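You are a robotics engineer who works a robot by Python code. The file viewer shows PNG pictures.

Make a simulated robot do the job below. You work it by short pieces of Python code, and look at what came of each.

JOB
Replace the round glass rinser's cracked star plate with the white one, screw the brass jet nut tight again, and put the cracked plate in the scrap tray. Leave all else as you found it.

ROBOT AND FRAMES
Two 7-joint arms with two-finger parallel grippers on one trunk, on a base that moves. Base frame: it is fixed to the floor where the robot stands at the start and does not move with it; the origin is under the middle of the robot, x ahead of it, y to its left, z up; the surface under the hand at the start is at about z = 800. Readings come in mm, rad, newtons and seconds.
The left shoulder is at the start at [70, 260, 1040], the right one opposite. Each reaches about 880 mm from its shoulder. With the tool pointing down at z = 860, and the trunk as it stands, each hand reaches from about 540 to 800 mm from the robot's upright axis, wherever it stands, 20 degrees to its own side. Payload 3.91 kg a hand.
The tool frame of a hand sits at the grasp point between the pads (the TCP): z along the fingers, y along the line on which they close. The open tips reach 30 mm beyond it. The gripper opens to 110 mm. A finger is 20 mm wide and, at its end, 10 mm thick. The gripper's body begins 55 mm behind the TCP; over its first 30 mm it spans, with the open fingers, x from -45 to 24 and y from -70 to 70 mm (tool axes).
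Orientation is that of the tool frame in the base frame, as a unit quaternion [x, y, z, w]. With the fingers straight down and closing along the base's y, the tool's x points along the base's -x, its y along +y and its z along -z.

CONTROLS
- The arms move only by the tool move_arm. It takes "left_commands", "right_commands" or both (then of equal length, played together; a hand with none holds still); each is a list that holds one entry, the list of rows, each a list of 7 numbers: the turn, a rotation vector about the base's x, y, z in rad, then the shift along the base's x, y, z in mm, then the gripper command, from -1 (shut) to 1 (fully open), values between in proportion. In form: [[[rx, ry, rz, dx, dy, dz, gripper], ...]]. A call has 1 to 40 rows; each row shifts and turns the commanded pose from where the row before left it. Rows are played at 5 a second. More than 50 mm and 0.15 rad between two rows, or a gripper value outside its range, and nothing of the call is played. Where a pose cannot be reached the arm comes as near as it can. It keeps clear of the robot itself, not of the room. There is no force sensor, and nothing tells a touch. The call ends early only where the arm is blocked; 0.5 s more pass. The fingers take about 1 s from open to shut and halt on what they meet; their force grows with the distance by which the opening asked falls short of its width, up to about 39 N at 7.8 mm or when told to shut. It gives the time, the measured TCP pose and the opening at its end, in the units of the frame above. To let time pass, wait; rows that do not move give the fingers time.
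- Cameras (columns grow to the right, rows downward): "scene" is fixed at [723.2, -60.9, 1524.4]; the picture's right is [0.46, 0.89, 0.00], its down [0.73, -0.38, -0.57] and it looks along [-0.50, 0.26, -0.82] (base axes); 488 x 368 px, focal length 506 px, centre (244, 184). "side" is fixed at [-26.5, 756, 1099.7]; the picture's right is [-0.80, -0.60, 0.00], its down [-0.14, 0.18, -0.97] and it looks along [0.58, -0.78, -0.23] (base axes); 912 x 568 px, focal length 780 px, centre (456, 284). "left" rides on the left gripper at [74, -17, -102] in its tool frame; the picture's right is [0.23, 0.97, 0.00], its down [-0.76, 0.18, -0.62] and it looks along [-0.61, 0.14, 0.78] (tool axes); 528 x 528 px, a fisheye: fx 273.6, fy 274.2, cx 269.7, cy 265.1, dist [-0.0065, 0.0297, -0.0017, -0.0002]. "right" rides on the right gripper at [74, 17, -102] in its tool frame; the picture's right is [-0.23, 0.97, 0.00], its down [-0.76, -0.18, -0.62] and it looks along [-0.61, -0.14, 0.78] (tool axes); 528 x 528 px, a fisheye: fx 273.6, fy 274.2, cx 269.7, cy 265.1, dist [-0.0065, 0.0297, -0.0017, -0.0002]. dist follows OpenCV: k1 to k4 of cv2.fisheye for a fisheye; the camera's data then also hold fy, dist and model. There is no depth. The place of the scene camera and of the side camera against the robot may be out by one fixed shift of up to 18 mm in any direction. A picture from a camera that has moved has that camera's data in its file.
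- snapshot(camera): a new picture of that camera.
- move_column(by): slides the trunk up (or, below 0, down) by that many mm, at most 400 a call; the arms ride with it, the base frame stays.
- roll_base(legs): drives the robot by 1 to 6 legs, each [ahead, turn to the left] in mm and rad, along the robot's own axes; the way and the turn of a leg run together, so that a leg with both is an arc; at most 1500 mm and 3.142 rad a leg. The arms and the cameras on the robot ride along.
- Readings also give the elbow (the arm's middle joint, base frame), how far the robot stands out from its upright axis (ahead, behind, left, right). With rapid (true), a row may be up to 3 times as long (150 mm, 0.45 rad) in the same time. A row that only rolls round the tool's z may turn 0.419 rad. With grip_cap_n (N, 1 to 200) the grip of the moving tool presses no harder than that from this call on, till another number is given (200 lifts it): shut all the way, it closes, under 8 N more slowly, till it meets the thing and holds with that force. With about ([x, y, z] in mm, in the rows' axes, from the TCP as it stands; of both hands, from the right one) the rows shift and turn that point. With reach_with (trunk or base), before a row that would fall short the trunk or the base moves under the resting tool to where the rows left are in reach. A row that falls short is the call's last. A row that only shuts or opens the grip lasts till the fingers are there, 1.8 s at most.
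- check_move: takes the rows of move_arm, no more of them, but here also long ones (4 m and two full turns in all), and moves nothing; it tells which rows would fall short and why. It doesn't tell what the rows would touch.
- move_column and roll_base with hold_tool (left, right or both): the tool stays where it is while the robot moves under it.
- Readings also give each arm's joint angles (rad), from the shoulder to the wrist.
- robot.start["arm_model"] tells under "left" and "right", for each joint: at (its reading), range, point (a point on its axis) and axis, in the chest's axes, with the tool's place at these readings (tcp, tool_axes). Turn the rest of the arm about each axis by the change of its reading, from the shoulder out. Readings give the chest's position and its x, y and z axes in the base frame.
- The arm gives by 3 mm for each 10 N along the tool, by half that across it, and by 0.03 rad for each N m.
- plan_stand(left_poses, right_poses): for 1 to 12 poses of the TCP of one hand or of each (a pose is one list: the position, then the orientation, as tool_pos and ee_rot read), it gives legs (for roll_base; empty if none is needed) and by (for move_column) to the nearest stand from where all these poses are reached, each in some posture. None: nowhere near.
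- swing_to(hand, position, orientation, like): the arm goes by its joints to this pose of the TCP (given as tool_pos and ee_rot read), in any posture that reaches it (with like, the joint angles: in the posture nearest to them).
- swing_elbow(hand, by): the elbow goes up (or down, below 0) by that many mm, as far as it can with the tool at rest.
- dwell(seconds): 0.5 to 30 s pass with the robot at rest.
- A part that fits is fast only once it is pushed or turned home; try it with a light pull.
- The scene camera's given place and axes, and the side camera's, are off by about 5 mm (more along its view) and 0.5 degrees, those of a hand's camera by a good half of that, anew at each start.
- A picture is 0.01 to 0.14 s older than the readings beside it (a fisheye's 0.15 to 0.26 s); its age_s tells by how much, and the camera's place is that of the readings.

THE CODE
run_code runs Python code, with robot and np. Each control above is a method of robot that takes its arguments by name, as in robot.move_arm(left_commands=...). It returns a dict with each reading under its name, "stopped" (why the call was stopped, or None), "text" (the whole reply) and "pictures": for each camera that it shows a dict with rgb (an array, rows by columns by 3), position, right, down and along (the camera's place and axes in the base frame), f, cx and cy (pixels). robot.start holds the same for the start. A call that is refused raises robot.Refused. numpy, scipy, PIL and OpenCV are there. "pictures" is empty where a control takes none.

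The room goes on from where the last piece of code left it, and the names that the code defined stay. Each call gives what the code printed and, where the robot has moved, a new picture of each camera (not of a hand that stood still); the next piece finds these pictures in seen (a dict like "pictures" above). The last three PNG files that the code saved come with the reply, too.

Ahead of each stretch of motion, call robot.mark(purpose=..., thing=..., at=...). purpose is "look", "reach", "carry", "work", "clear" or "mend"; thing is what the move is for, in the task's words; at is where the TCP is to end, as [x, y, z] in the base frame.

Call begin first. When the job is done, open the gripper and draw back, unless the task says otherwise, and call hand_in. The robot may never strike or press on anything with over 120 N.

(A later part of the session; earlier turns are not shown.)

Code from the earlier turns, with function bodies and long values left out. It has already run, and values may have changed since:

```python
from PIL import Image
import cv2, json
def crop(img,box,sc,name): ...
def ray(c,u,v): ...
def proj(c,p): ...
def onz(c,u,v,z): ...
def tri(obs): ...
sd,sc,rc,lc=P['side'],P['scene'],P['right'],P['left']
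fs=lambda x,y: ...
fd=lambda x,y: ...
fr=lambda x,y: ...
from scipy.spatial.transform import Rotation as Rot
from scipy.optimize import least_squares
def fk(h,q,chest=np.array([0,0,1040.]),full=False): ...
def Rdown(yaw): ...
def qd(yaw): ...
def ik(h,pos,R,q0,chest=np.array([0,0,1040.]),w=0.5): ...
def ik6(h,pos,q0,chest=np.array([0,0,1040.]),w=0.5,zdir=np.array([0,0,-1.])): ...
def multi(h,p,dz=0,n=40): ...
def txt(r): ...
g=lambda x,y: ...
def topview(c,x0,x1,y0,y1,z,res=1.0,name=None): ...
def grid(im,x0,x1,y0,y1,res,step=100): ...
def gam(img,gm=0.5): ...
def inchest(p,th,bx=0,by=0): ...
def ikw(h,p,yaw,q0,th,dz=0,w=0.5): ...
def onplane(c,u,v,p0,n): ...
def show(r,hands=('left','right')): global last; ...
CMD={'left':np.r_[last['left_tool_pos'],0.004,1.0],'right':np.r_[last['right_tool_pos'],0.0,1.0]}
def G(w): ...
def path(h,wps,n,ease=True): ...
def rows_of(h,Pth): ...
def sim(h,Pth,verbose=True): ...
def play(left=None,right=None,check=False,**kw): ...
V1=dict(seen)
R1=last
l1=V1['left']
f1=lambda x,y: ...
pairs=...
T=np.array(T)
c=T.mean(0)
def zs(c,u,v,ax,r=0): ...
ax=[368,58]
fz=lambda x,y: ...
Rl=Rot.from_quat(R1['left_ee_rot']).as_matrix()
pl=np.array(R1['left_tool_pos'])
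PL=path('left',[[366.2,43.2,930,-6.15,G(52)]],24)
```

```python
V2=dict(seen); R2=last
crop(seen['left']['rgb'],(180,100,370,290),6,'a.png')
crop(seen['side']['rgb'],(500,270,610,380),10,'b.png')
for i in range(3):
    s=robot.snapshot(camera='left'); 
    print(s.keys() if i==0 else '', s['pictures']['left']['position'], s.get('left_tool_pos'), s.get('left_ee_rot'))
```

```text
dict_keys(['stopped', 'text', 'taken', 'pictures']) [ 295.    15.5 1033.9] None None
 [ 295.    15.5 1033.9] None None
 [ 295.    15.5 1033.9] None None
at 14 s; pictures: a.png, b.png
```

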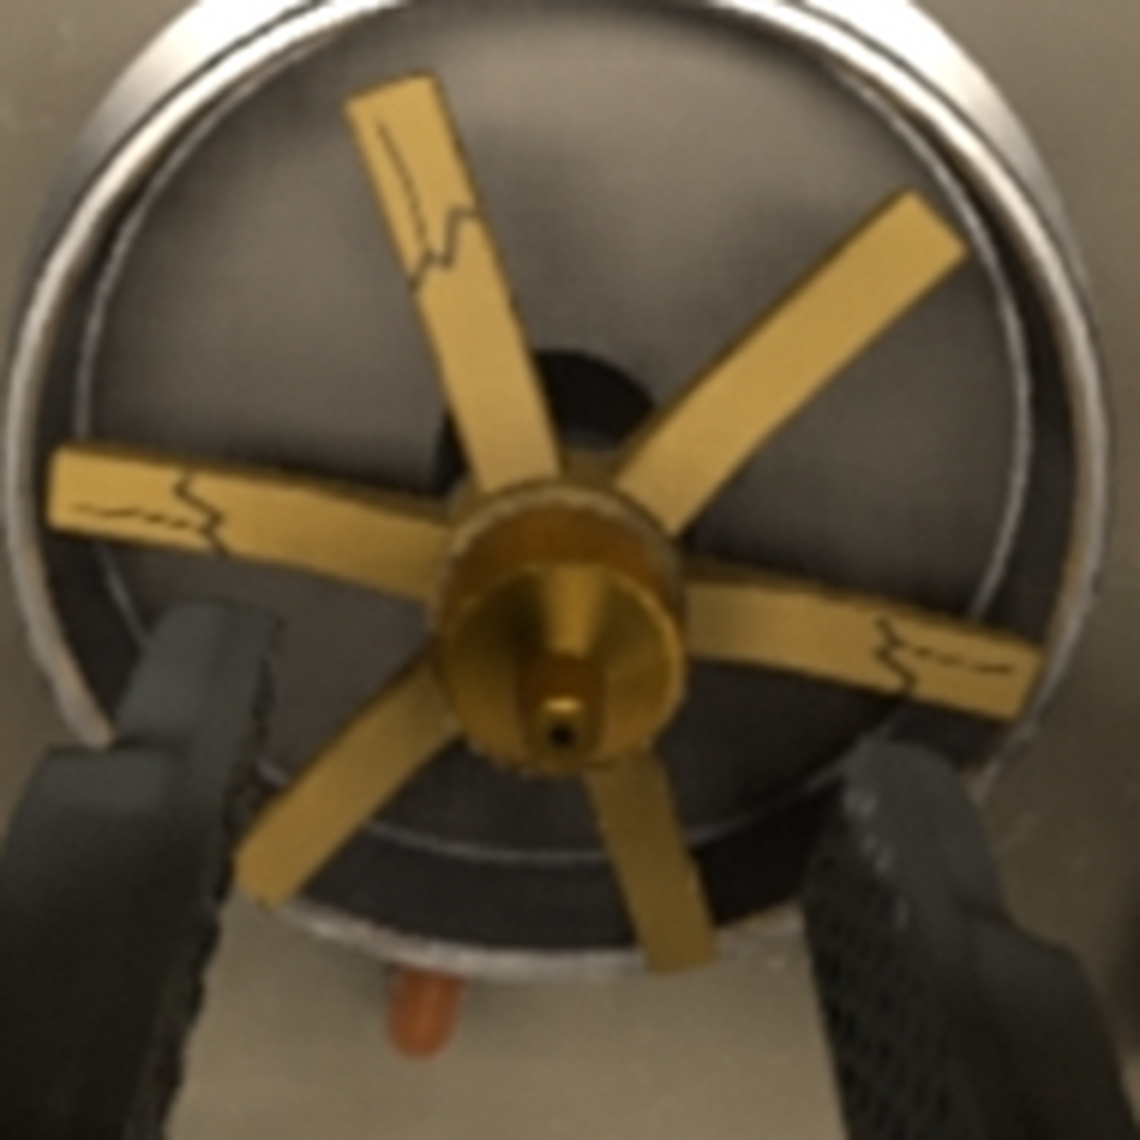

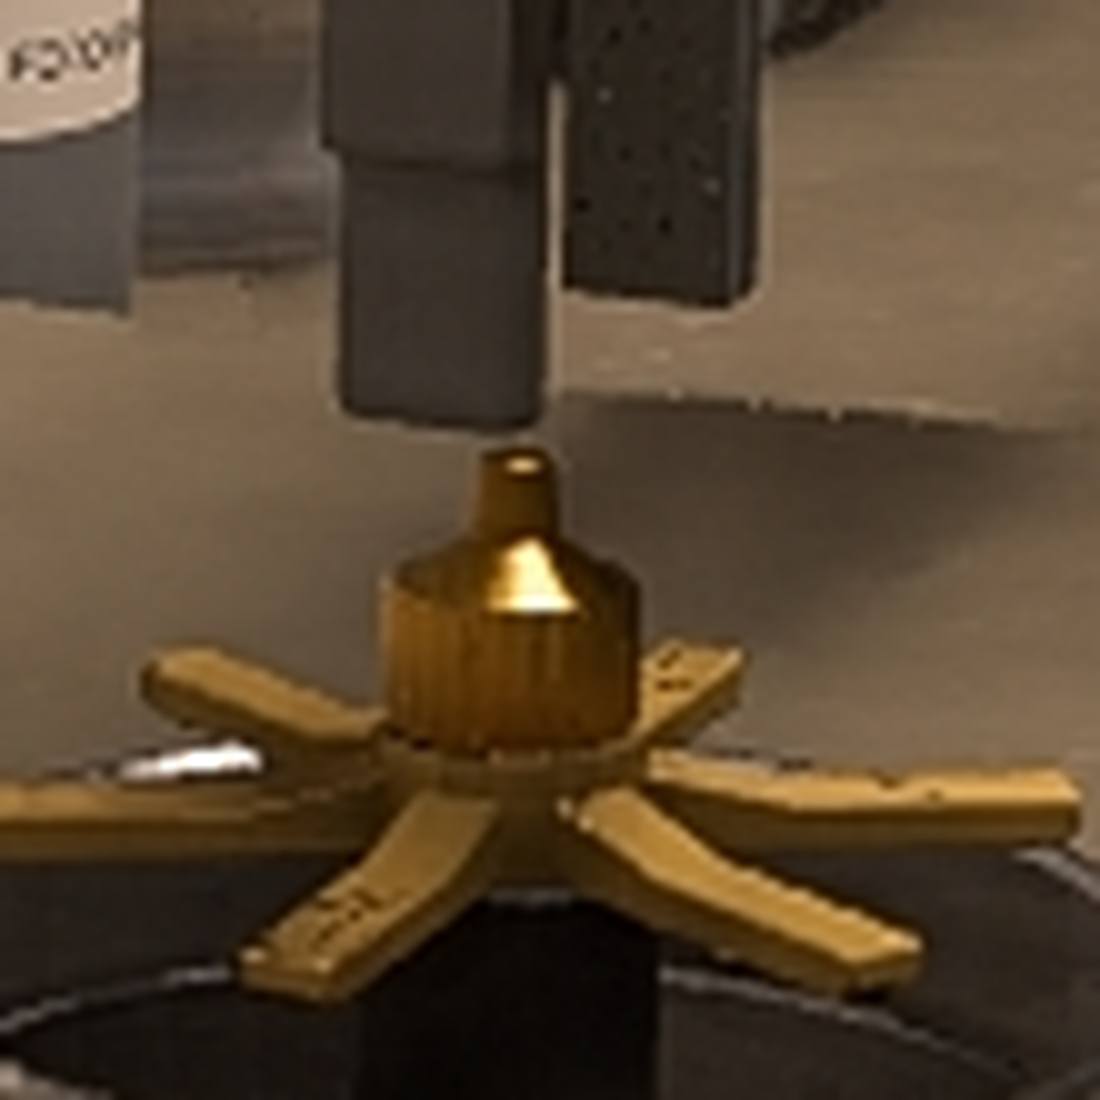

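```python
l2=V2['left']
f2=lambda x,y:(180+x/6-.5,100+y/6-.5)
def adj(c,e):
    c=dict(c);B=np.array([c['right'],c['down'],c['along']]).T
    U,_,Vt=np.linalg.svd(B);B=U@Vt
    c['position']=np.array(c['position'])+B@e[:3]
    B=B@Rot.from_rotvec(e[3:]).as_matrix()
    c['right'],c['down'],c['along']=B.T
    return c
# arm index k: angle a0+60k ; a0 ~ -21.8
OBS=[]
def add(cam,c,pt,uv,s=0.4): OBS.append((cam,c,pt,np.array(uv),s))
for k,uv in enumerate([f1(812,427),f1(397,322),f1(118,622),f1(255,958),f1(610,1038),f1(885,800)]): add('left',l1,('arm',k),uv,.5)
for k,uv in enumerate([f2(250,885),f2(685,968),f2(1030,688),f2(940,220),f2(390,90),f2(54,490)]): add('left',l2,('arm',k),uv,.5)
for k,uv in enumerate([fr(497,828),fr(775,752),fr(862,462),fr(652,222),fr(338,305),fr(270,622)]): add('right',rc,('arm',k),uv,.5)
for k,uv in enumerate([fd(462,272),fd(328,358),fd(535,458),fd(888,450),fd(1003,345),fd(782,270)]): add('side',sd,('arm',k),uv,.7)
for k,uv in enumerate([fs(473,683),fs(715,528),fs(690,272),fs(447,178),fs(212,313),fs(213,573)]): add('scene',sc,('arm',k),uv,.5)
add('left',l1,('tip',),f1(532,803),.3);add('left',l2,('tip',),f2(561,735),.3);add('right',rc,('tip',),fr(647,567),.5)
add('side',sd,('tip',),(500+51.6-.5,270+45.8-.5),.4);add('scene',sc,('tip',),fs(445,332),.4)
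def toolpt(r,h,v): return np.array(r[h+'_tool_pos'])+Rot.from_quat(r[h+'_ee_rot']).apply(v)
fe=lambda x,y:(500+x/10-.5,270+y/10-.5)
add('left',l2,('fing',R2,'left',[9,-26.2,30]),f2(278,618),1.0);add('left',l2,('fing',R2,'left',[9,26.2,30]),f2(862,738),1.0)
add('side',sd,('fing',R2,'left',[0,36,30]),fe(425,422),.7);add('side',sd,('fing',R2,'left',[0,-26.2,30]),fe(648,298),.7)
add('side',sd,('fing',R1,'left',[0,-45,30]),fz(262,450),.7);add('side',sd,('fing',R1,'left',[0,35,30]),fz(385,402),.7)
cams=['left','right','side','scene']
def unpack(x): return {k:x[8+6*i:14+6*i] for i,k in enumerate(cams)}
def pt3(x,pt):
    if pt[0]=='arm':
        a=x[2]+pt[1]*np.pi/3; return np.array([x[0]+x[3]*np.cos(a),x[1]+x[3]*np.sin(a),x[4]])
    if pt[0]=='tip': return np.array([x[0],x[1],x[5]])
    if pt[0]=='fing': return toolpt(pt[1],pt[2],np.array(pt[3])+[0,0,x[6]])
def res(x):
    E=unpack(x);o=[]
    for cam,c,pt,uv,s in OBS: o+=list((proj(adj(c,E[cam]),pt3(x,pt))-uv)/s)
    for k in cams:
        sp,sr=(2,0.004) if k in('left','right') else (12,0.008)
        o+=list(E[k][:3]/sp)+list(E[k][3:]/sr)
    o+=[x[6]/1.,x[7]]
    return np.array(o)
x0=np.r_[367,43,np.radians(-21.8),61.3,855,892,0,0,np.zeros(24)]
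fit=least_squares(res,x0,x_scale='jac');X=fit.x;E=unpack(X)
print(X[:8],np.degrees(X[2]));print({k:np.r_[v[:3],np.degrees(v[3:])] for k,v in E.items()});print(np.sqrt(np.diag(np.linalg.inv(fit.jac.T@fit.jac)))[:7]);print(fit.fun.round(1))
sdA=adj(sd,E['side']);ax=X[:2]
for nm,px,rr in (('tip',(670,153),0),('shoulder front',(668,246),14),('nut bottom front',(668,330),14),('hub bottom front',(668,408),15),('sleeve top front',(668,422),16),('flange front',(668,790),81)):
    print(nm,zs(sdA,*fd(*px),ax,rr))
```

```text
[367.98  44.4   -0.38  61.54 851.48 889.77  -1.01   0.  ] -21.797778278452142
{'left': array([-0.9 , -2.14, -0.44, -0.02, -0.21, -0.27]), 'right': array([ 1.37, -0.88,  3.88,  0.02, -0.11,  0.04]), 'side': array([  1.23, -11.82, -11.  ,  -0.01,   0.22,  -0.13]), 'scene': array([  2.06, -13.25,  -6.42,   0.19,   0.06,  -0.09])}
[0.14 0.12 0.   0.33 1.16 1.03 0.89]
[ 0.8  0.6 -0.3 -1.1 -0.5  0.5 -0.5  1.2  0.2 -1.3  0.7 -0.1 -0.3  1.4
  0.6  0.2 -0.5 -0.1 -0.6  0.6 -0.7 -0.3  0.5 -0.7 -0.5 -0.5 -0.8 -1.5
 -0.2  0.2  0.8  0.8  0.2  0.3  0.3  0.3  0.8  0.   0.   0.1 -0.7 -1.2
  0.5  0.1 -0.6  2.1  0.1  0.1 -0.2  0.1  0.4 -0.8  0.7  0.6 -0.1 -0.4
 -0.3  0.8 -0.2 -0.6 -0.7 -0.   0.2 -0.4  0.1  0.2  0.8 -0.6 -0.2  0.3
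  2.8 -0.2 -0.7 -0.   0.9  0.4  0.1  0.3 -0.2  0.4 -2.3 -1.2 -0.4 -1.1
 -0.2 -0.1 -0.9 -1.2  0.7 -0.4  1.9  0.1 -0.5  0.2  0.1 -1.  -0.9 -0.
  0.5 -0.3  0.2 -1.1 -0.5  0.4  0.1 -0.2 -1.   0. ]
tip [368.22  44.53 889.82]
shoulder front [361.25  56.67 876.47]
nut bottom front [360.83  56.44 860.84]
hub bottom front [359.96  57.1  846.55]
sleeve top front [359.4   57.93 844.25]
flange front [326.07 113.78 801.19]
at 14 s; pictures: none, as the robot has not moved
```

```python
AX=X[:2].copy()
def play(left=None,right=None,check=False,tiltL=None,tiltR=None,quiet=False,**kw):
    a={}
    for h,p,tl in (('left',left,tiltL),('right',right,tiltR)):
        if p is None: continue
        rows=rows_of(h,p)
        if tl is not None:
            m=len(rows[0])
            for row in rows[0]: row[0]+=tl[0]/m; row[1]+=tl[1]/m
        a[h+'_commands']=rows
    if check:
        t=robot.check_move(**a)['text']
        if 'every row is in reach' not in t:
            print(t[:700]); raise RuntimeError('out of reach')
    r=robot.move_arm(**a,**kw)
    if left is not None: CMD['left']=np.array(left[-1],float)
    if right is not None: CMD['right']=np.array(right[-1],float)
    show(r,[h for h,p in (('left',left),('right',right)) if p is not None])
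    for h,p in (('left',left),('right',right)):
        if p is not None:
            R=Rot.from_quat(r[h+'_ee_rot']).as_matrix();dy=(np.arctan2(-R[1,0],-R[0,0])-CMD[h][3]+np.pi)%(2*np.pi)-np.pi
            print('  meas-cmd',h,np.array(r[h+'_tool_pos'])-CMD[h][:3],'dyaw %.3f'%dy)
    return r
PL=path('left',[[369.0,45.0,892,-6.15,G(40)]],6)
r=play(PL,check=True,tiltL=(-0.004,-0.005))
V3=r['pictures']
print(V3.keys())
```

```text
stopped: None t 16.0
left [369.5  44.9 892.8] yaw 0.136 tilt [0.004, 0.0003] w 40.2 [ 2.39 -0.28 -2.03  1.89 -0.66  0.54 -2.69]
  meas-cmd left [ 0.5 -0.1  0.8] dyaw 0.003
dict_keys([])
at 16 s; pictures: scene, left, side
```

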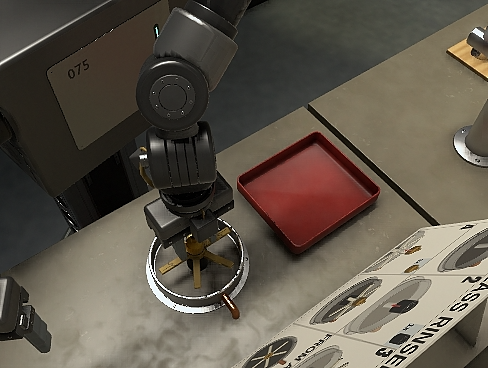

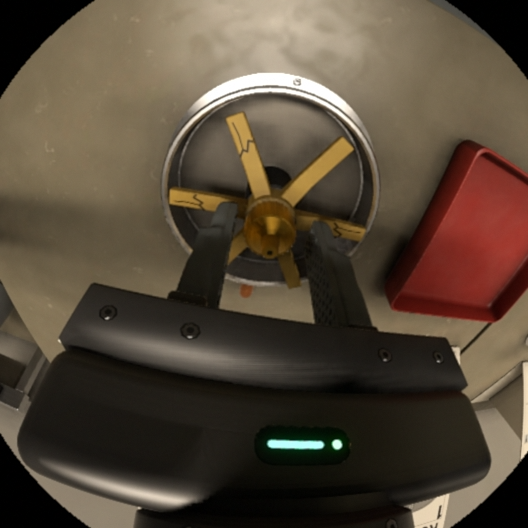

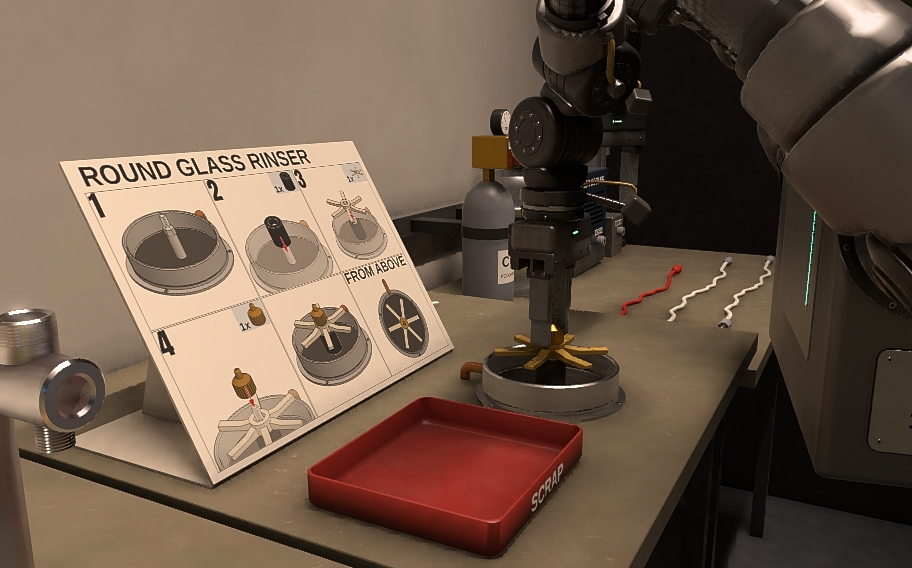

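```python
V3=dict(seen);R3=last
def overlay(c,box,scale,name,curves=(),pts=()):
    im=np.array(Image.fromarray(c['rgb']).crop(box).resize(((box[2]-box[0])*scale,(box[3]-box[1])*scale),Image.BICUBIC))
    tf=lambda uv:((np.atleast_2d(uv)+.5-box[:2])*scale)
    for cv_,col in curves:
        cv2.polylines(im,[np.round(tf(proj(c,cv_))*16).astype(np.int32)],False,col,1,cv2.LINE_AA,4)
    for p,col in pts:
        u=tf(proj(c,p))[0];cv2.drawMarker(im,(int(round(u[0])),int(round(u[1]))),col,cv2.MARKER_CROSS,14,1)
    Image.fromarray(im).save(name)
def circ(c,r,z,n=64):
    t=np.linspace(0,2*np.pi,n);return np.stack([c[0]+r*np.cos(t),c[1]+r*np.sin(t),np.full(n,z)],1)
def fingers(r,h):
    w=r[h+'_gripper_width']/2;o=[]
    for s in(-1,1): o.append((np.array([toolpt(r,h,v) for v in [[10,s*w,0],[10,s*w,29],[-10,s*w,29],[-10,s*w,0]]]),(0,255,255)))
    return o
cv=[(circ(AX,13.7,876.5),(0,255,0)),(circ(AX,13.7,861),(0,255,0))]+fingers(R3,'left')
overlay(adj(V3['left'],E['left']),(200,170,350,290),8,'a.png',cv,[([*AX,889.8],(255,0,0))])
overlay(adj(V3['side'],E['side']),(500,280,610,380),10,'b.png',cv,[([*AX,889.8],(255,0,0))])
```

```text
at 16 s; pictures: a.png, b.png
```

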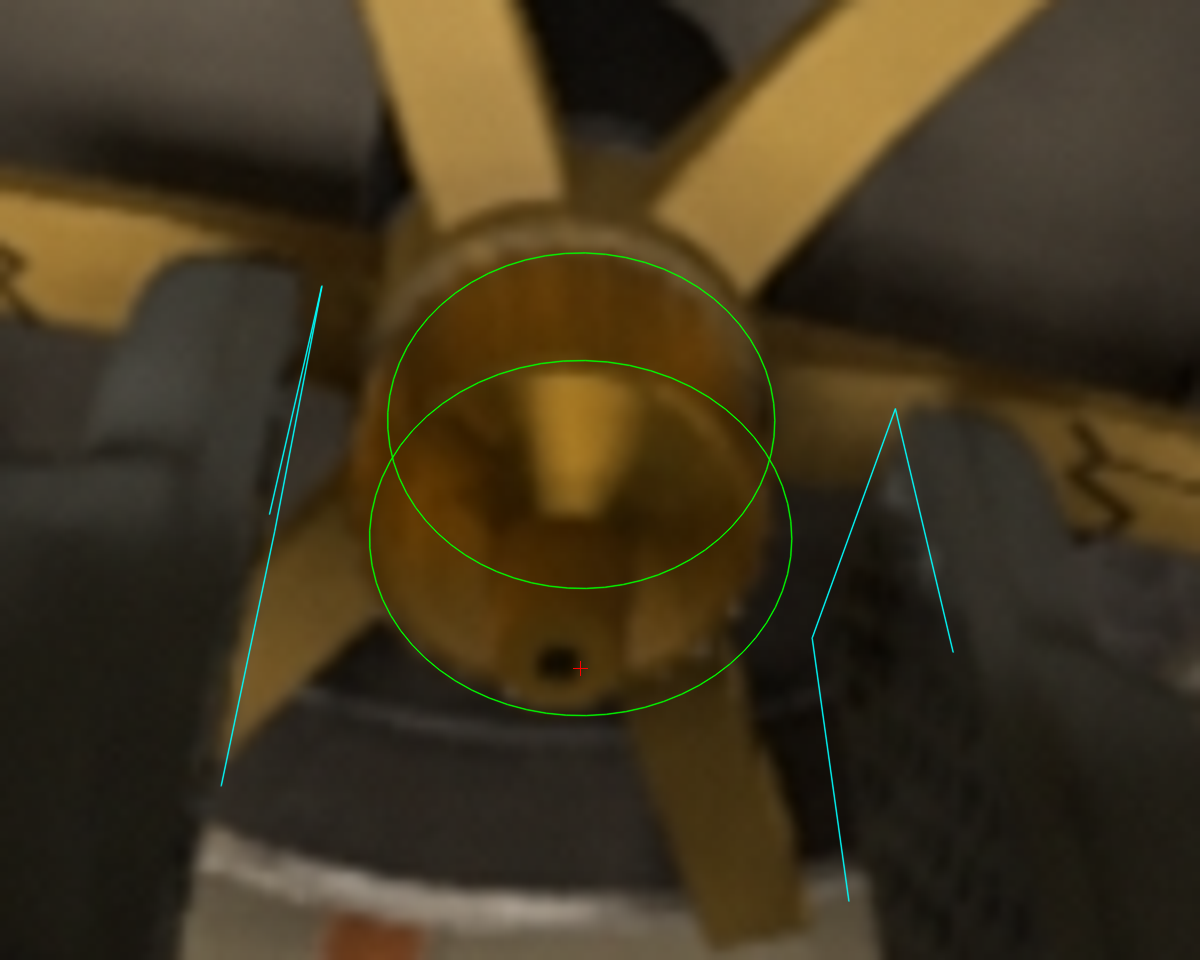

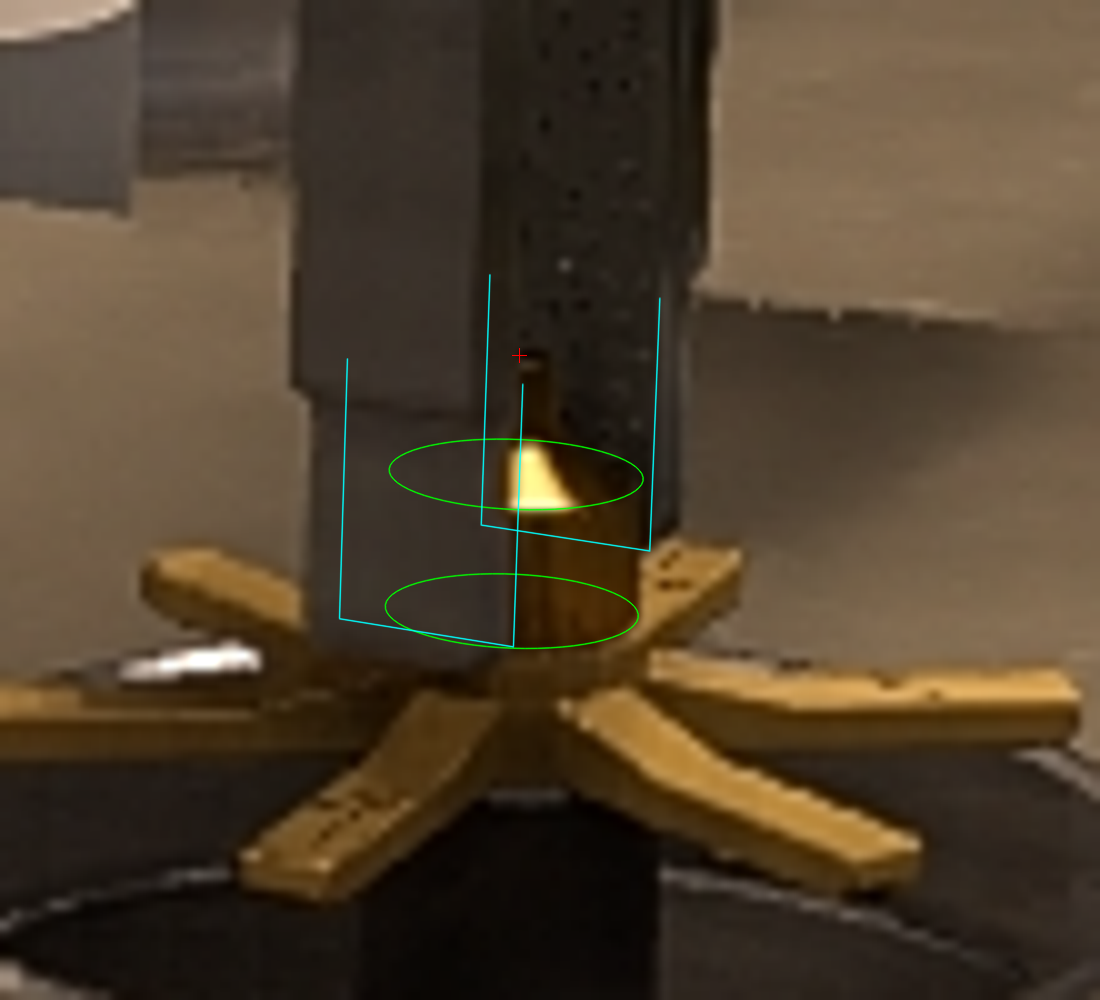

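```python
PL=np.array([[368.0,43.8,892,-6.15,G(34)],[368.0,43.8,892,-6.15,-1]])
r=play(PL)
robot.mark(purpose='work',thing='brass jet nut',at=[368,44,893])
Va=robot.snapshot(camera='left')['pictures']['left']
def turn(h,dyaw,n,dz=0,dxy=(0,0),**kw):
    p=CMD[h].copy();p[3]+=dyaw;p[2]+=dz;p[:2]+=dxy
    Pth=np.linspace(CMD[h],p,n+1)[1:]
    return play(**{h:Pth},**kw)
r=turn('left',1.5,10,dz=0.4)
```

```text
stopped: None t 16.8
left [366.5  43.6 894.6] yaw 0.136 tilt [0.0039, 0.0023] w 26.6 [ 2.39 -0.28 -2.02  1.89 -0.66  0.54 -2.68]
  meas-cmd left [-1.5 -0.2  2.6] dyaw 0.003
stopped: None t 19.2
left [368.5  44.1 893.3] yaw 1.637 tilt [-0.0002, 0.0057] w 26.6 [ 2.25 -0.24 -1.86  1.86 -0.93  0.5  -1.25]
  meas-cmd left [0.5 0.3 0.9] dyaw 0.004
at 19 s; pictures: scene, left, side
```

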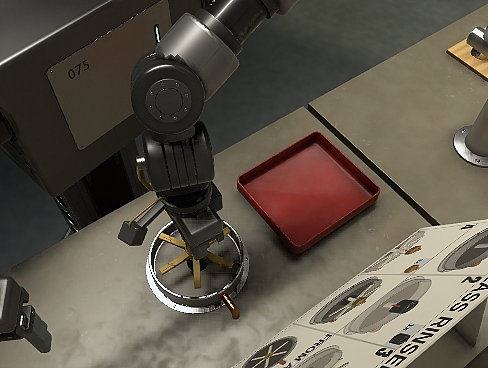

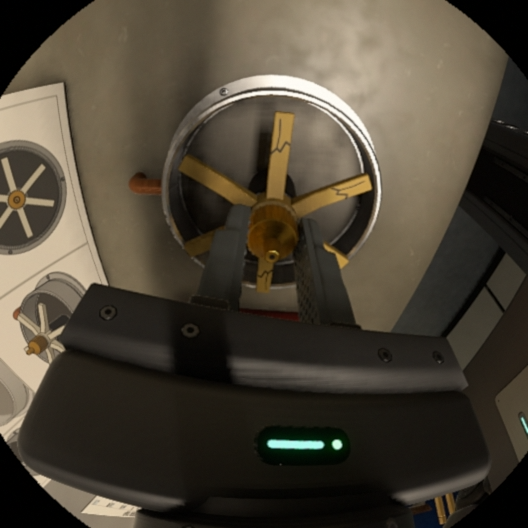

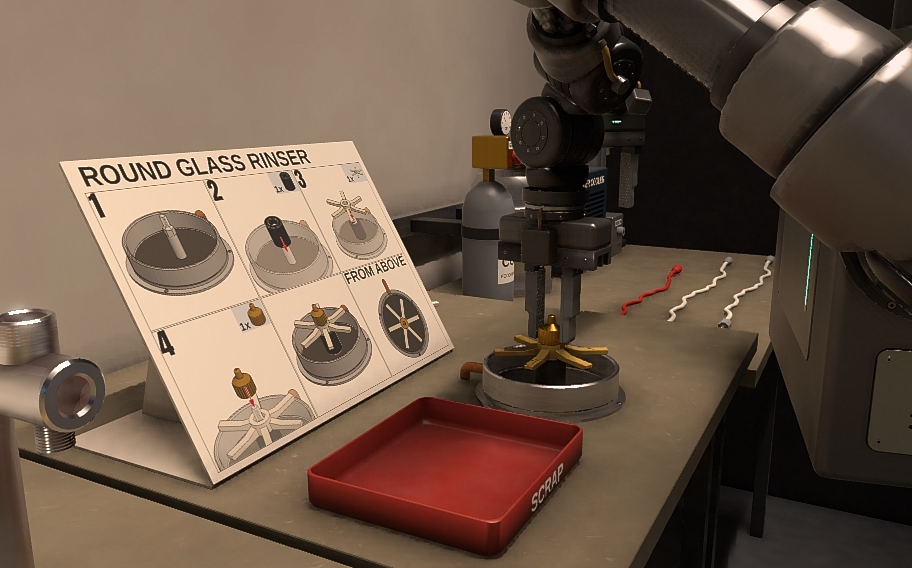

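```python
def pair(imgs,box,scale,name,gm=1.0):
    o=[np.array(Image.fromarray(gam(i,gm)).crop(box).resize(((box[2]-box[0])*scale,(box[3]-box[1])*scale),Image.BICUBIC)) for i in imgs]
    Image.fromarray(np.hstack(o)).save(name)
V4=dict(seen)
pair([V2['side']['rgb'],V4['side']['rgb']],(525,305,580,370),14,'a.png',.8)
pair([Va['rgb'],V4['left']['rgb']],(230,180,320,280),9,'b.png',.8)
```

```text
at 19 s; pictures: a.png, b.png
```

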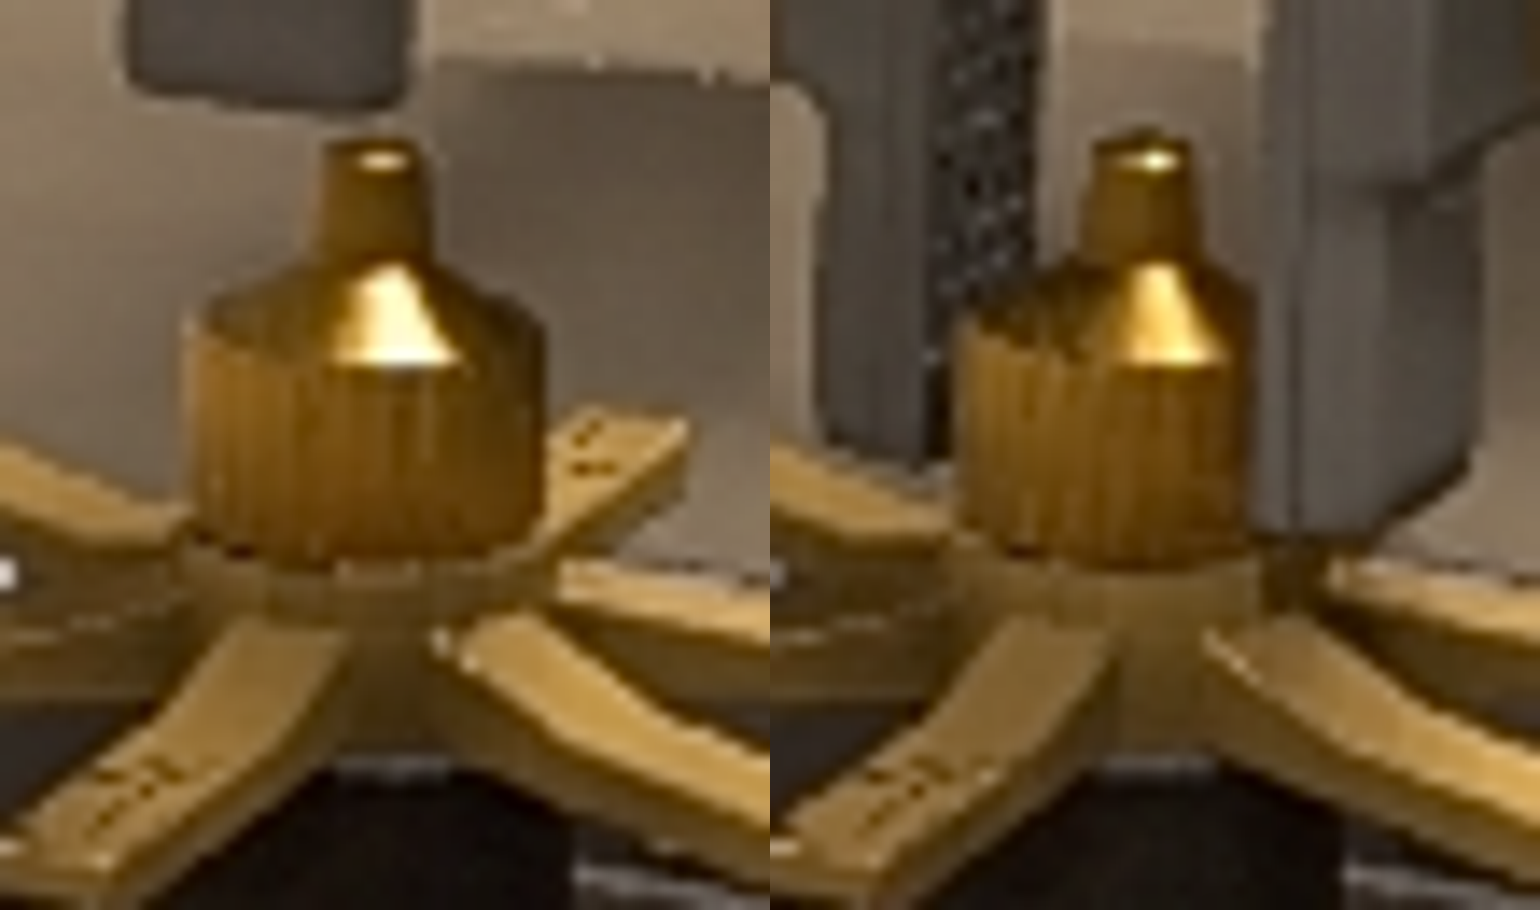

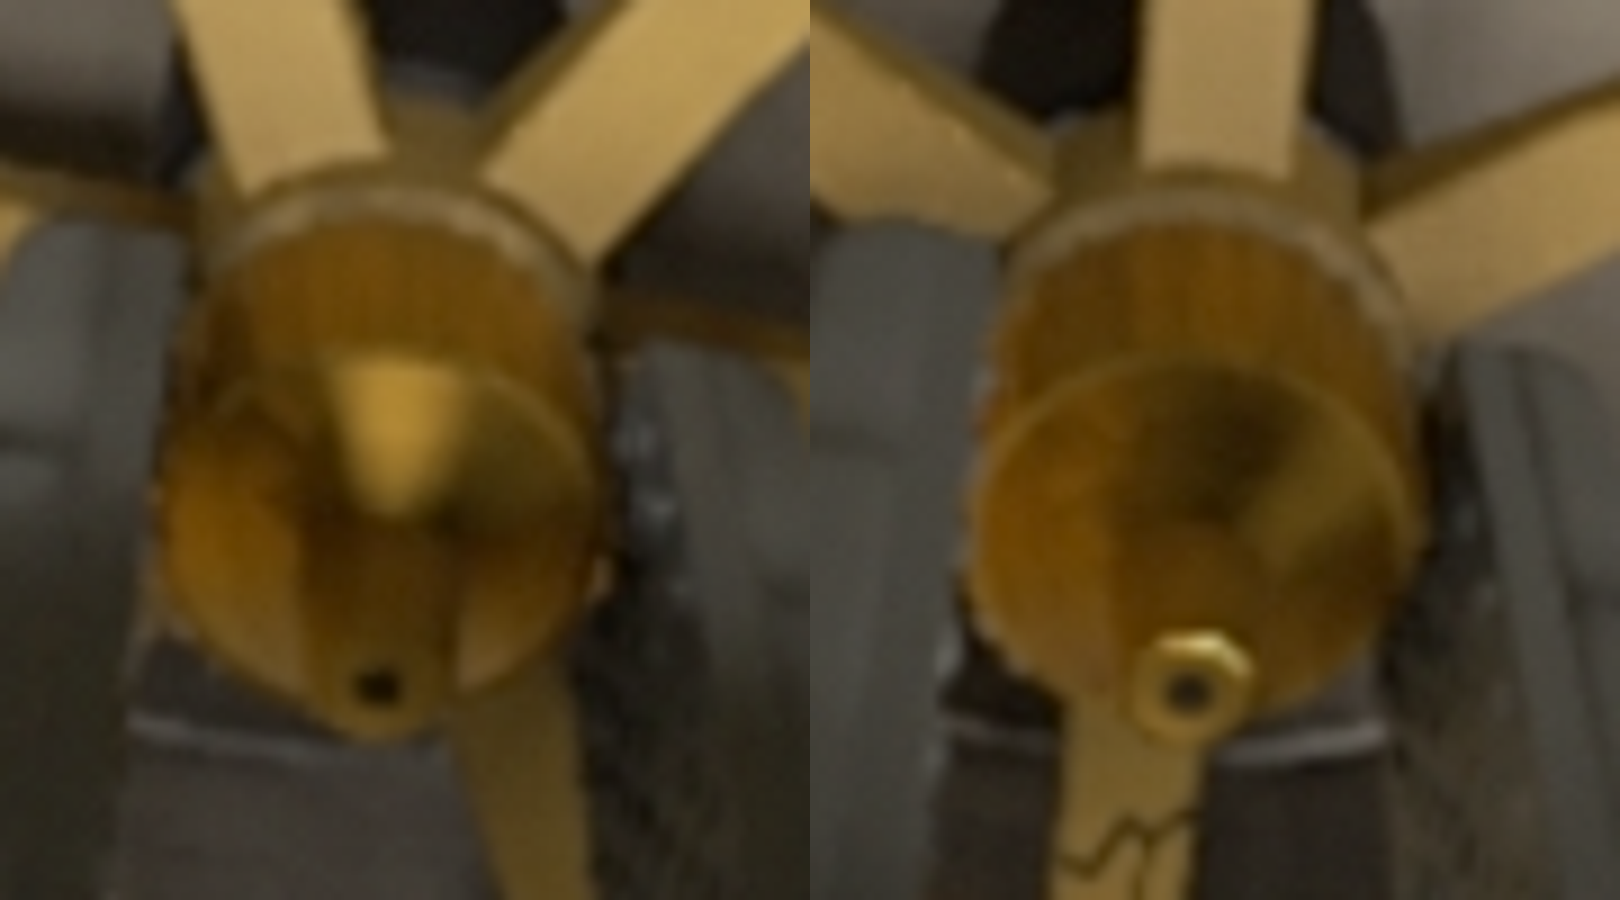

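```python
def snap(c): return robot.snapshot(camera=c)['pictures'][c]
r=turn('left',2.0,8,dz=0.7) if False else None
PL=np.linspace(CMD['left'],CMD['left']+[0,0,1.5,3.9,0],28)[1:]
sim('left',PL)
r=play(PL,check=True)
V5={c:snap(c) for c in('left','side')}
pair([V2['side']['rgb'],V5['side']['rgb']],(525,305,580,370),14,'a.png',.8)
pair([Va['rgb'],V5['left']['rgb']],(230,180,320,280),9,'b.png',.8)
```

```text
sim left worst 0.0 end [ 1.97 -0.21 -1.56  1.81 -1.4   0.36  2.52]
stopped: None t 25.2
left [367.3  44.9 894.6] yaw -0.743 tilt [-0.0011, 0.0026] w 26.6 [ 2.09 -0.21 -1.68  1.84 -1.21  0.43  2.58]
  meas-cmd left [-0.7  1.1  0.7] dyaw 0.007
at 25 s; pictures: scene, left, side, a.png, b.png
```

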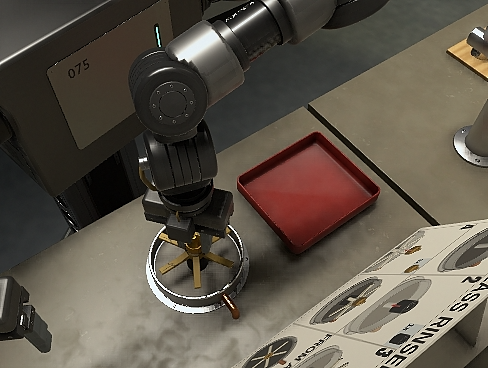

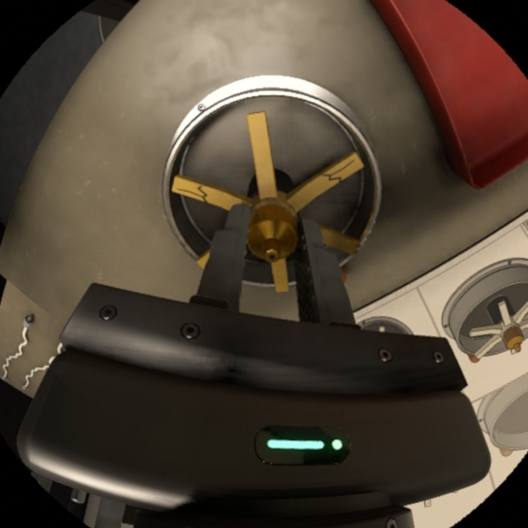

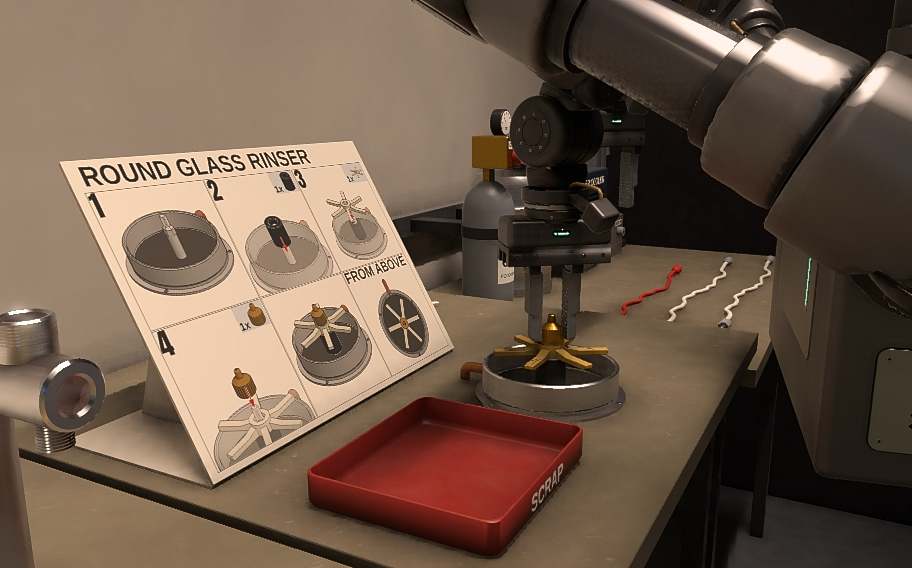

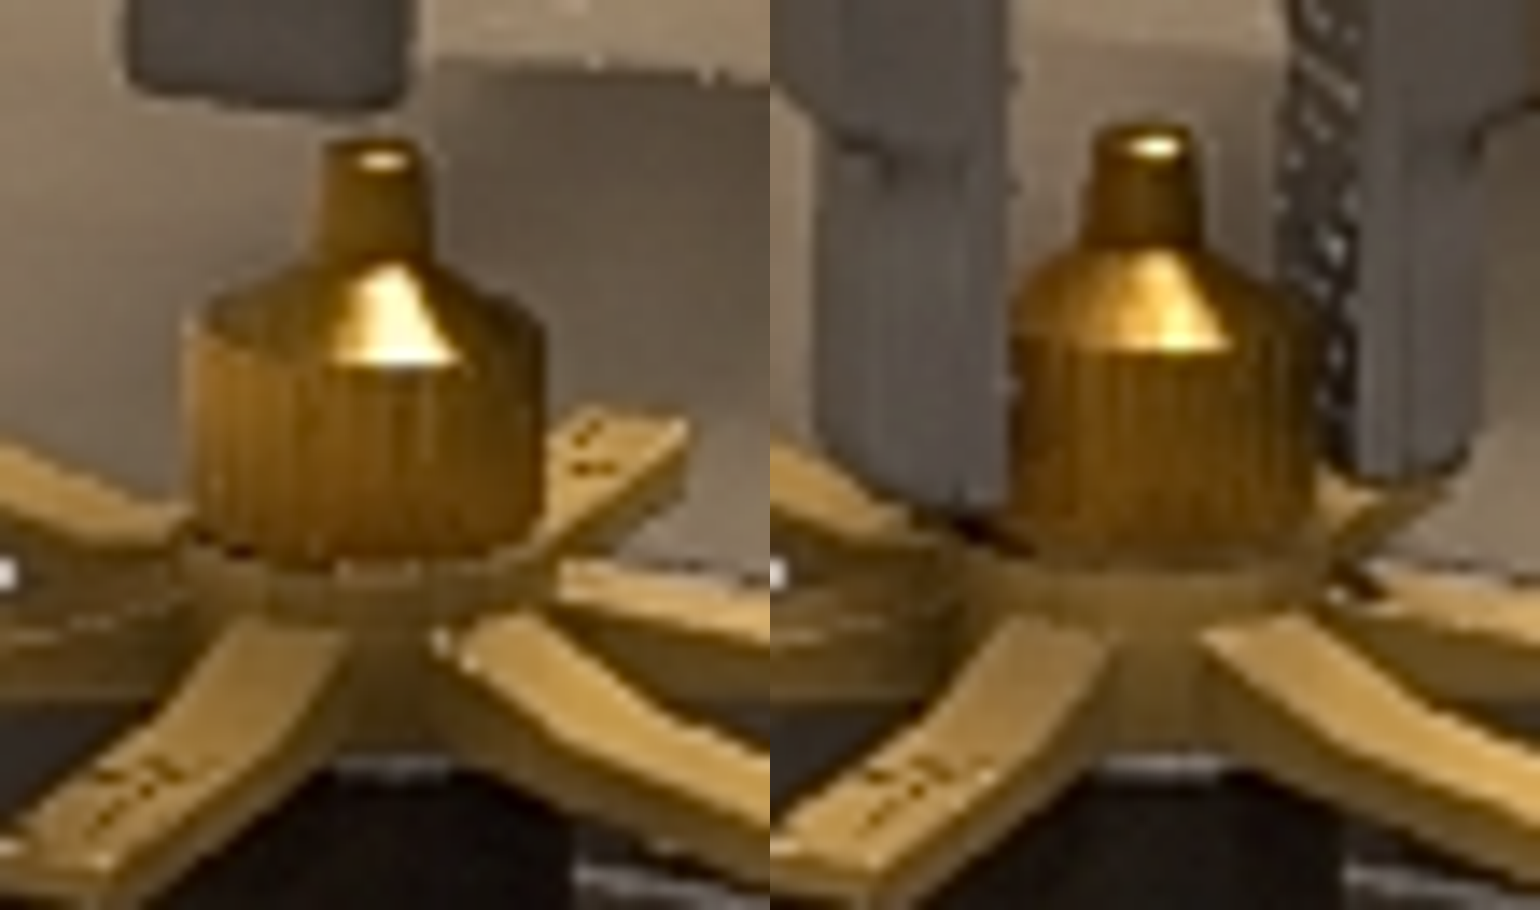

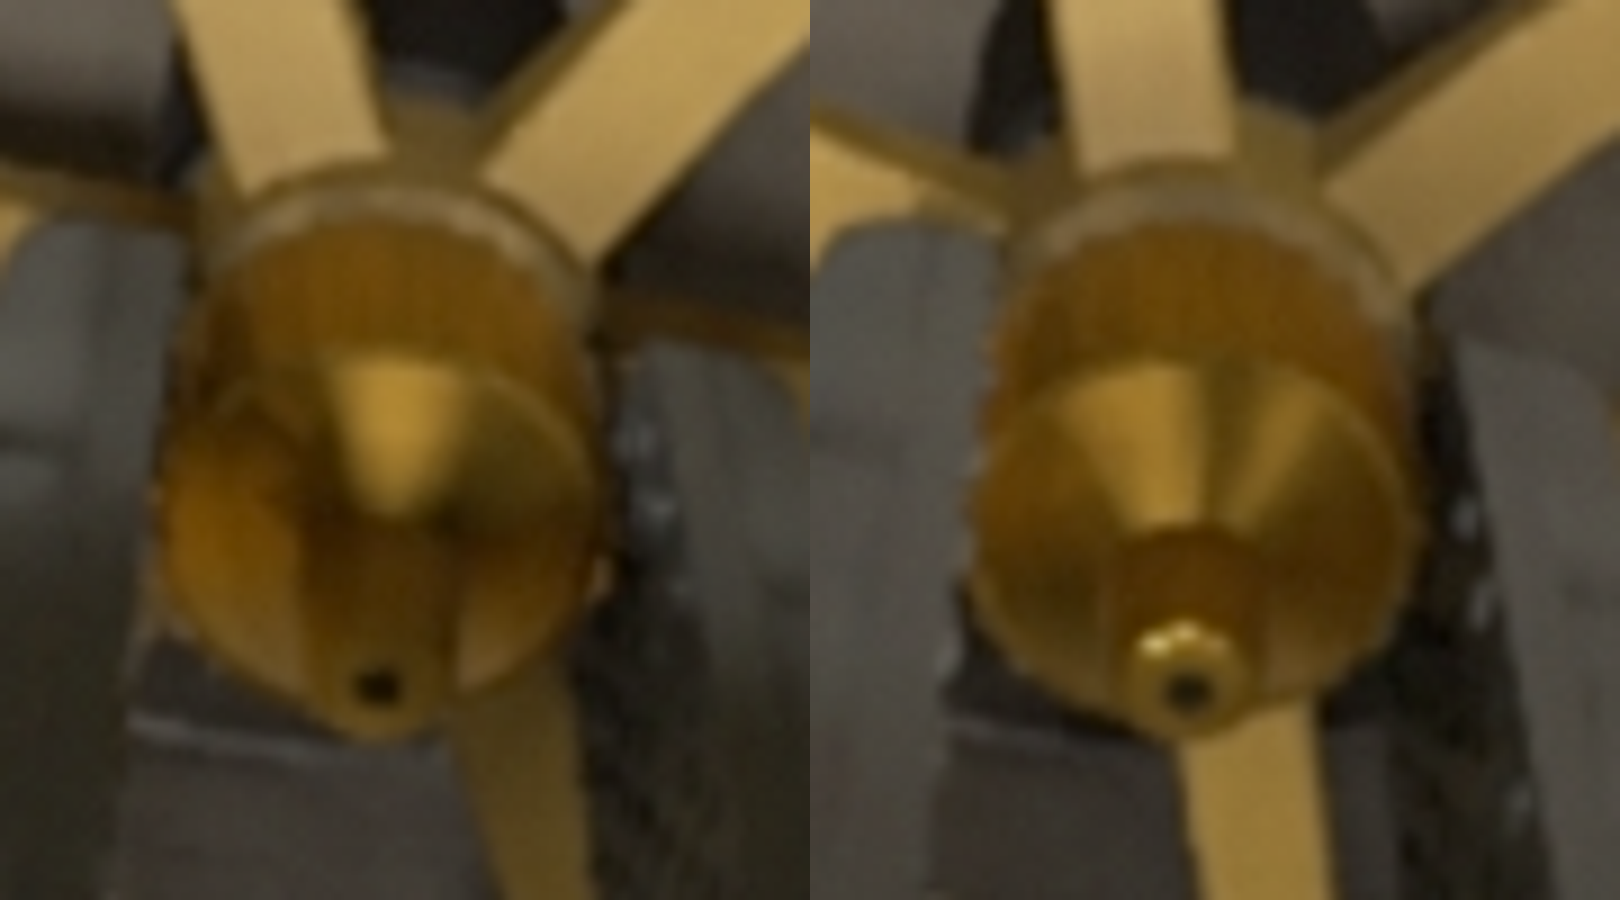

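```python
r=turn('left',0.25,3,dz=2.3)
V6={c:snap(c) for c in('left','side')}
pair([V5['side']['rgb'],V6['side']['rgb']],(525,305,580,370),14,'a.png',.8)
pair([V5['left']['rgb'],V6['left']['rgb']],(230,180,320,280),9,'b.png',.8)
```

```text
stopped: None t 26.2
left [367.2  44.7 894.6] yaw -0.499 tilt [-0.0034, 0.0029] w 26.6 [ 2.08 -0.21 -1.67  1.83 -1.23  0.43  2.81]
  meas-cmd left [-0.8  0.9 -1.6] dyaw 0.001
at 26 s; pictures: scene, left, side, a.png, b.png
```

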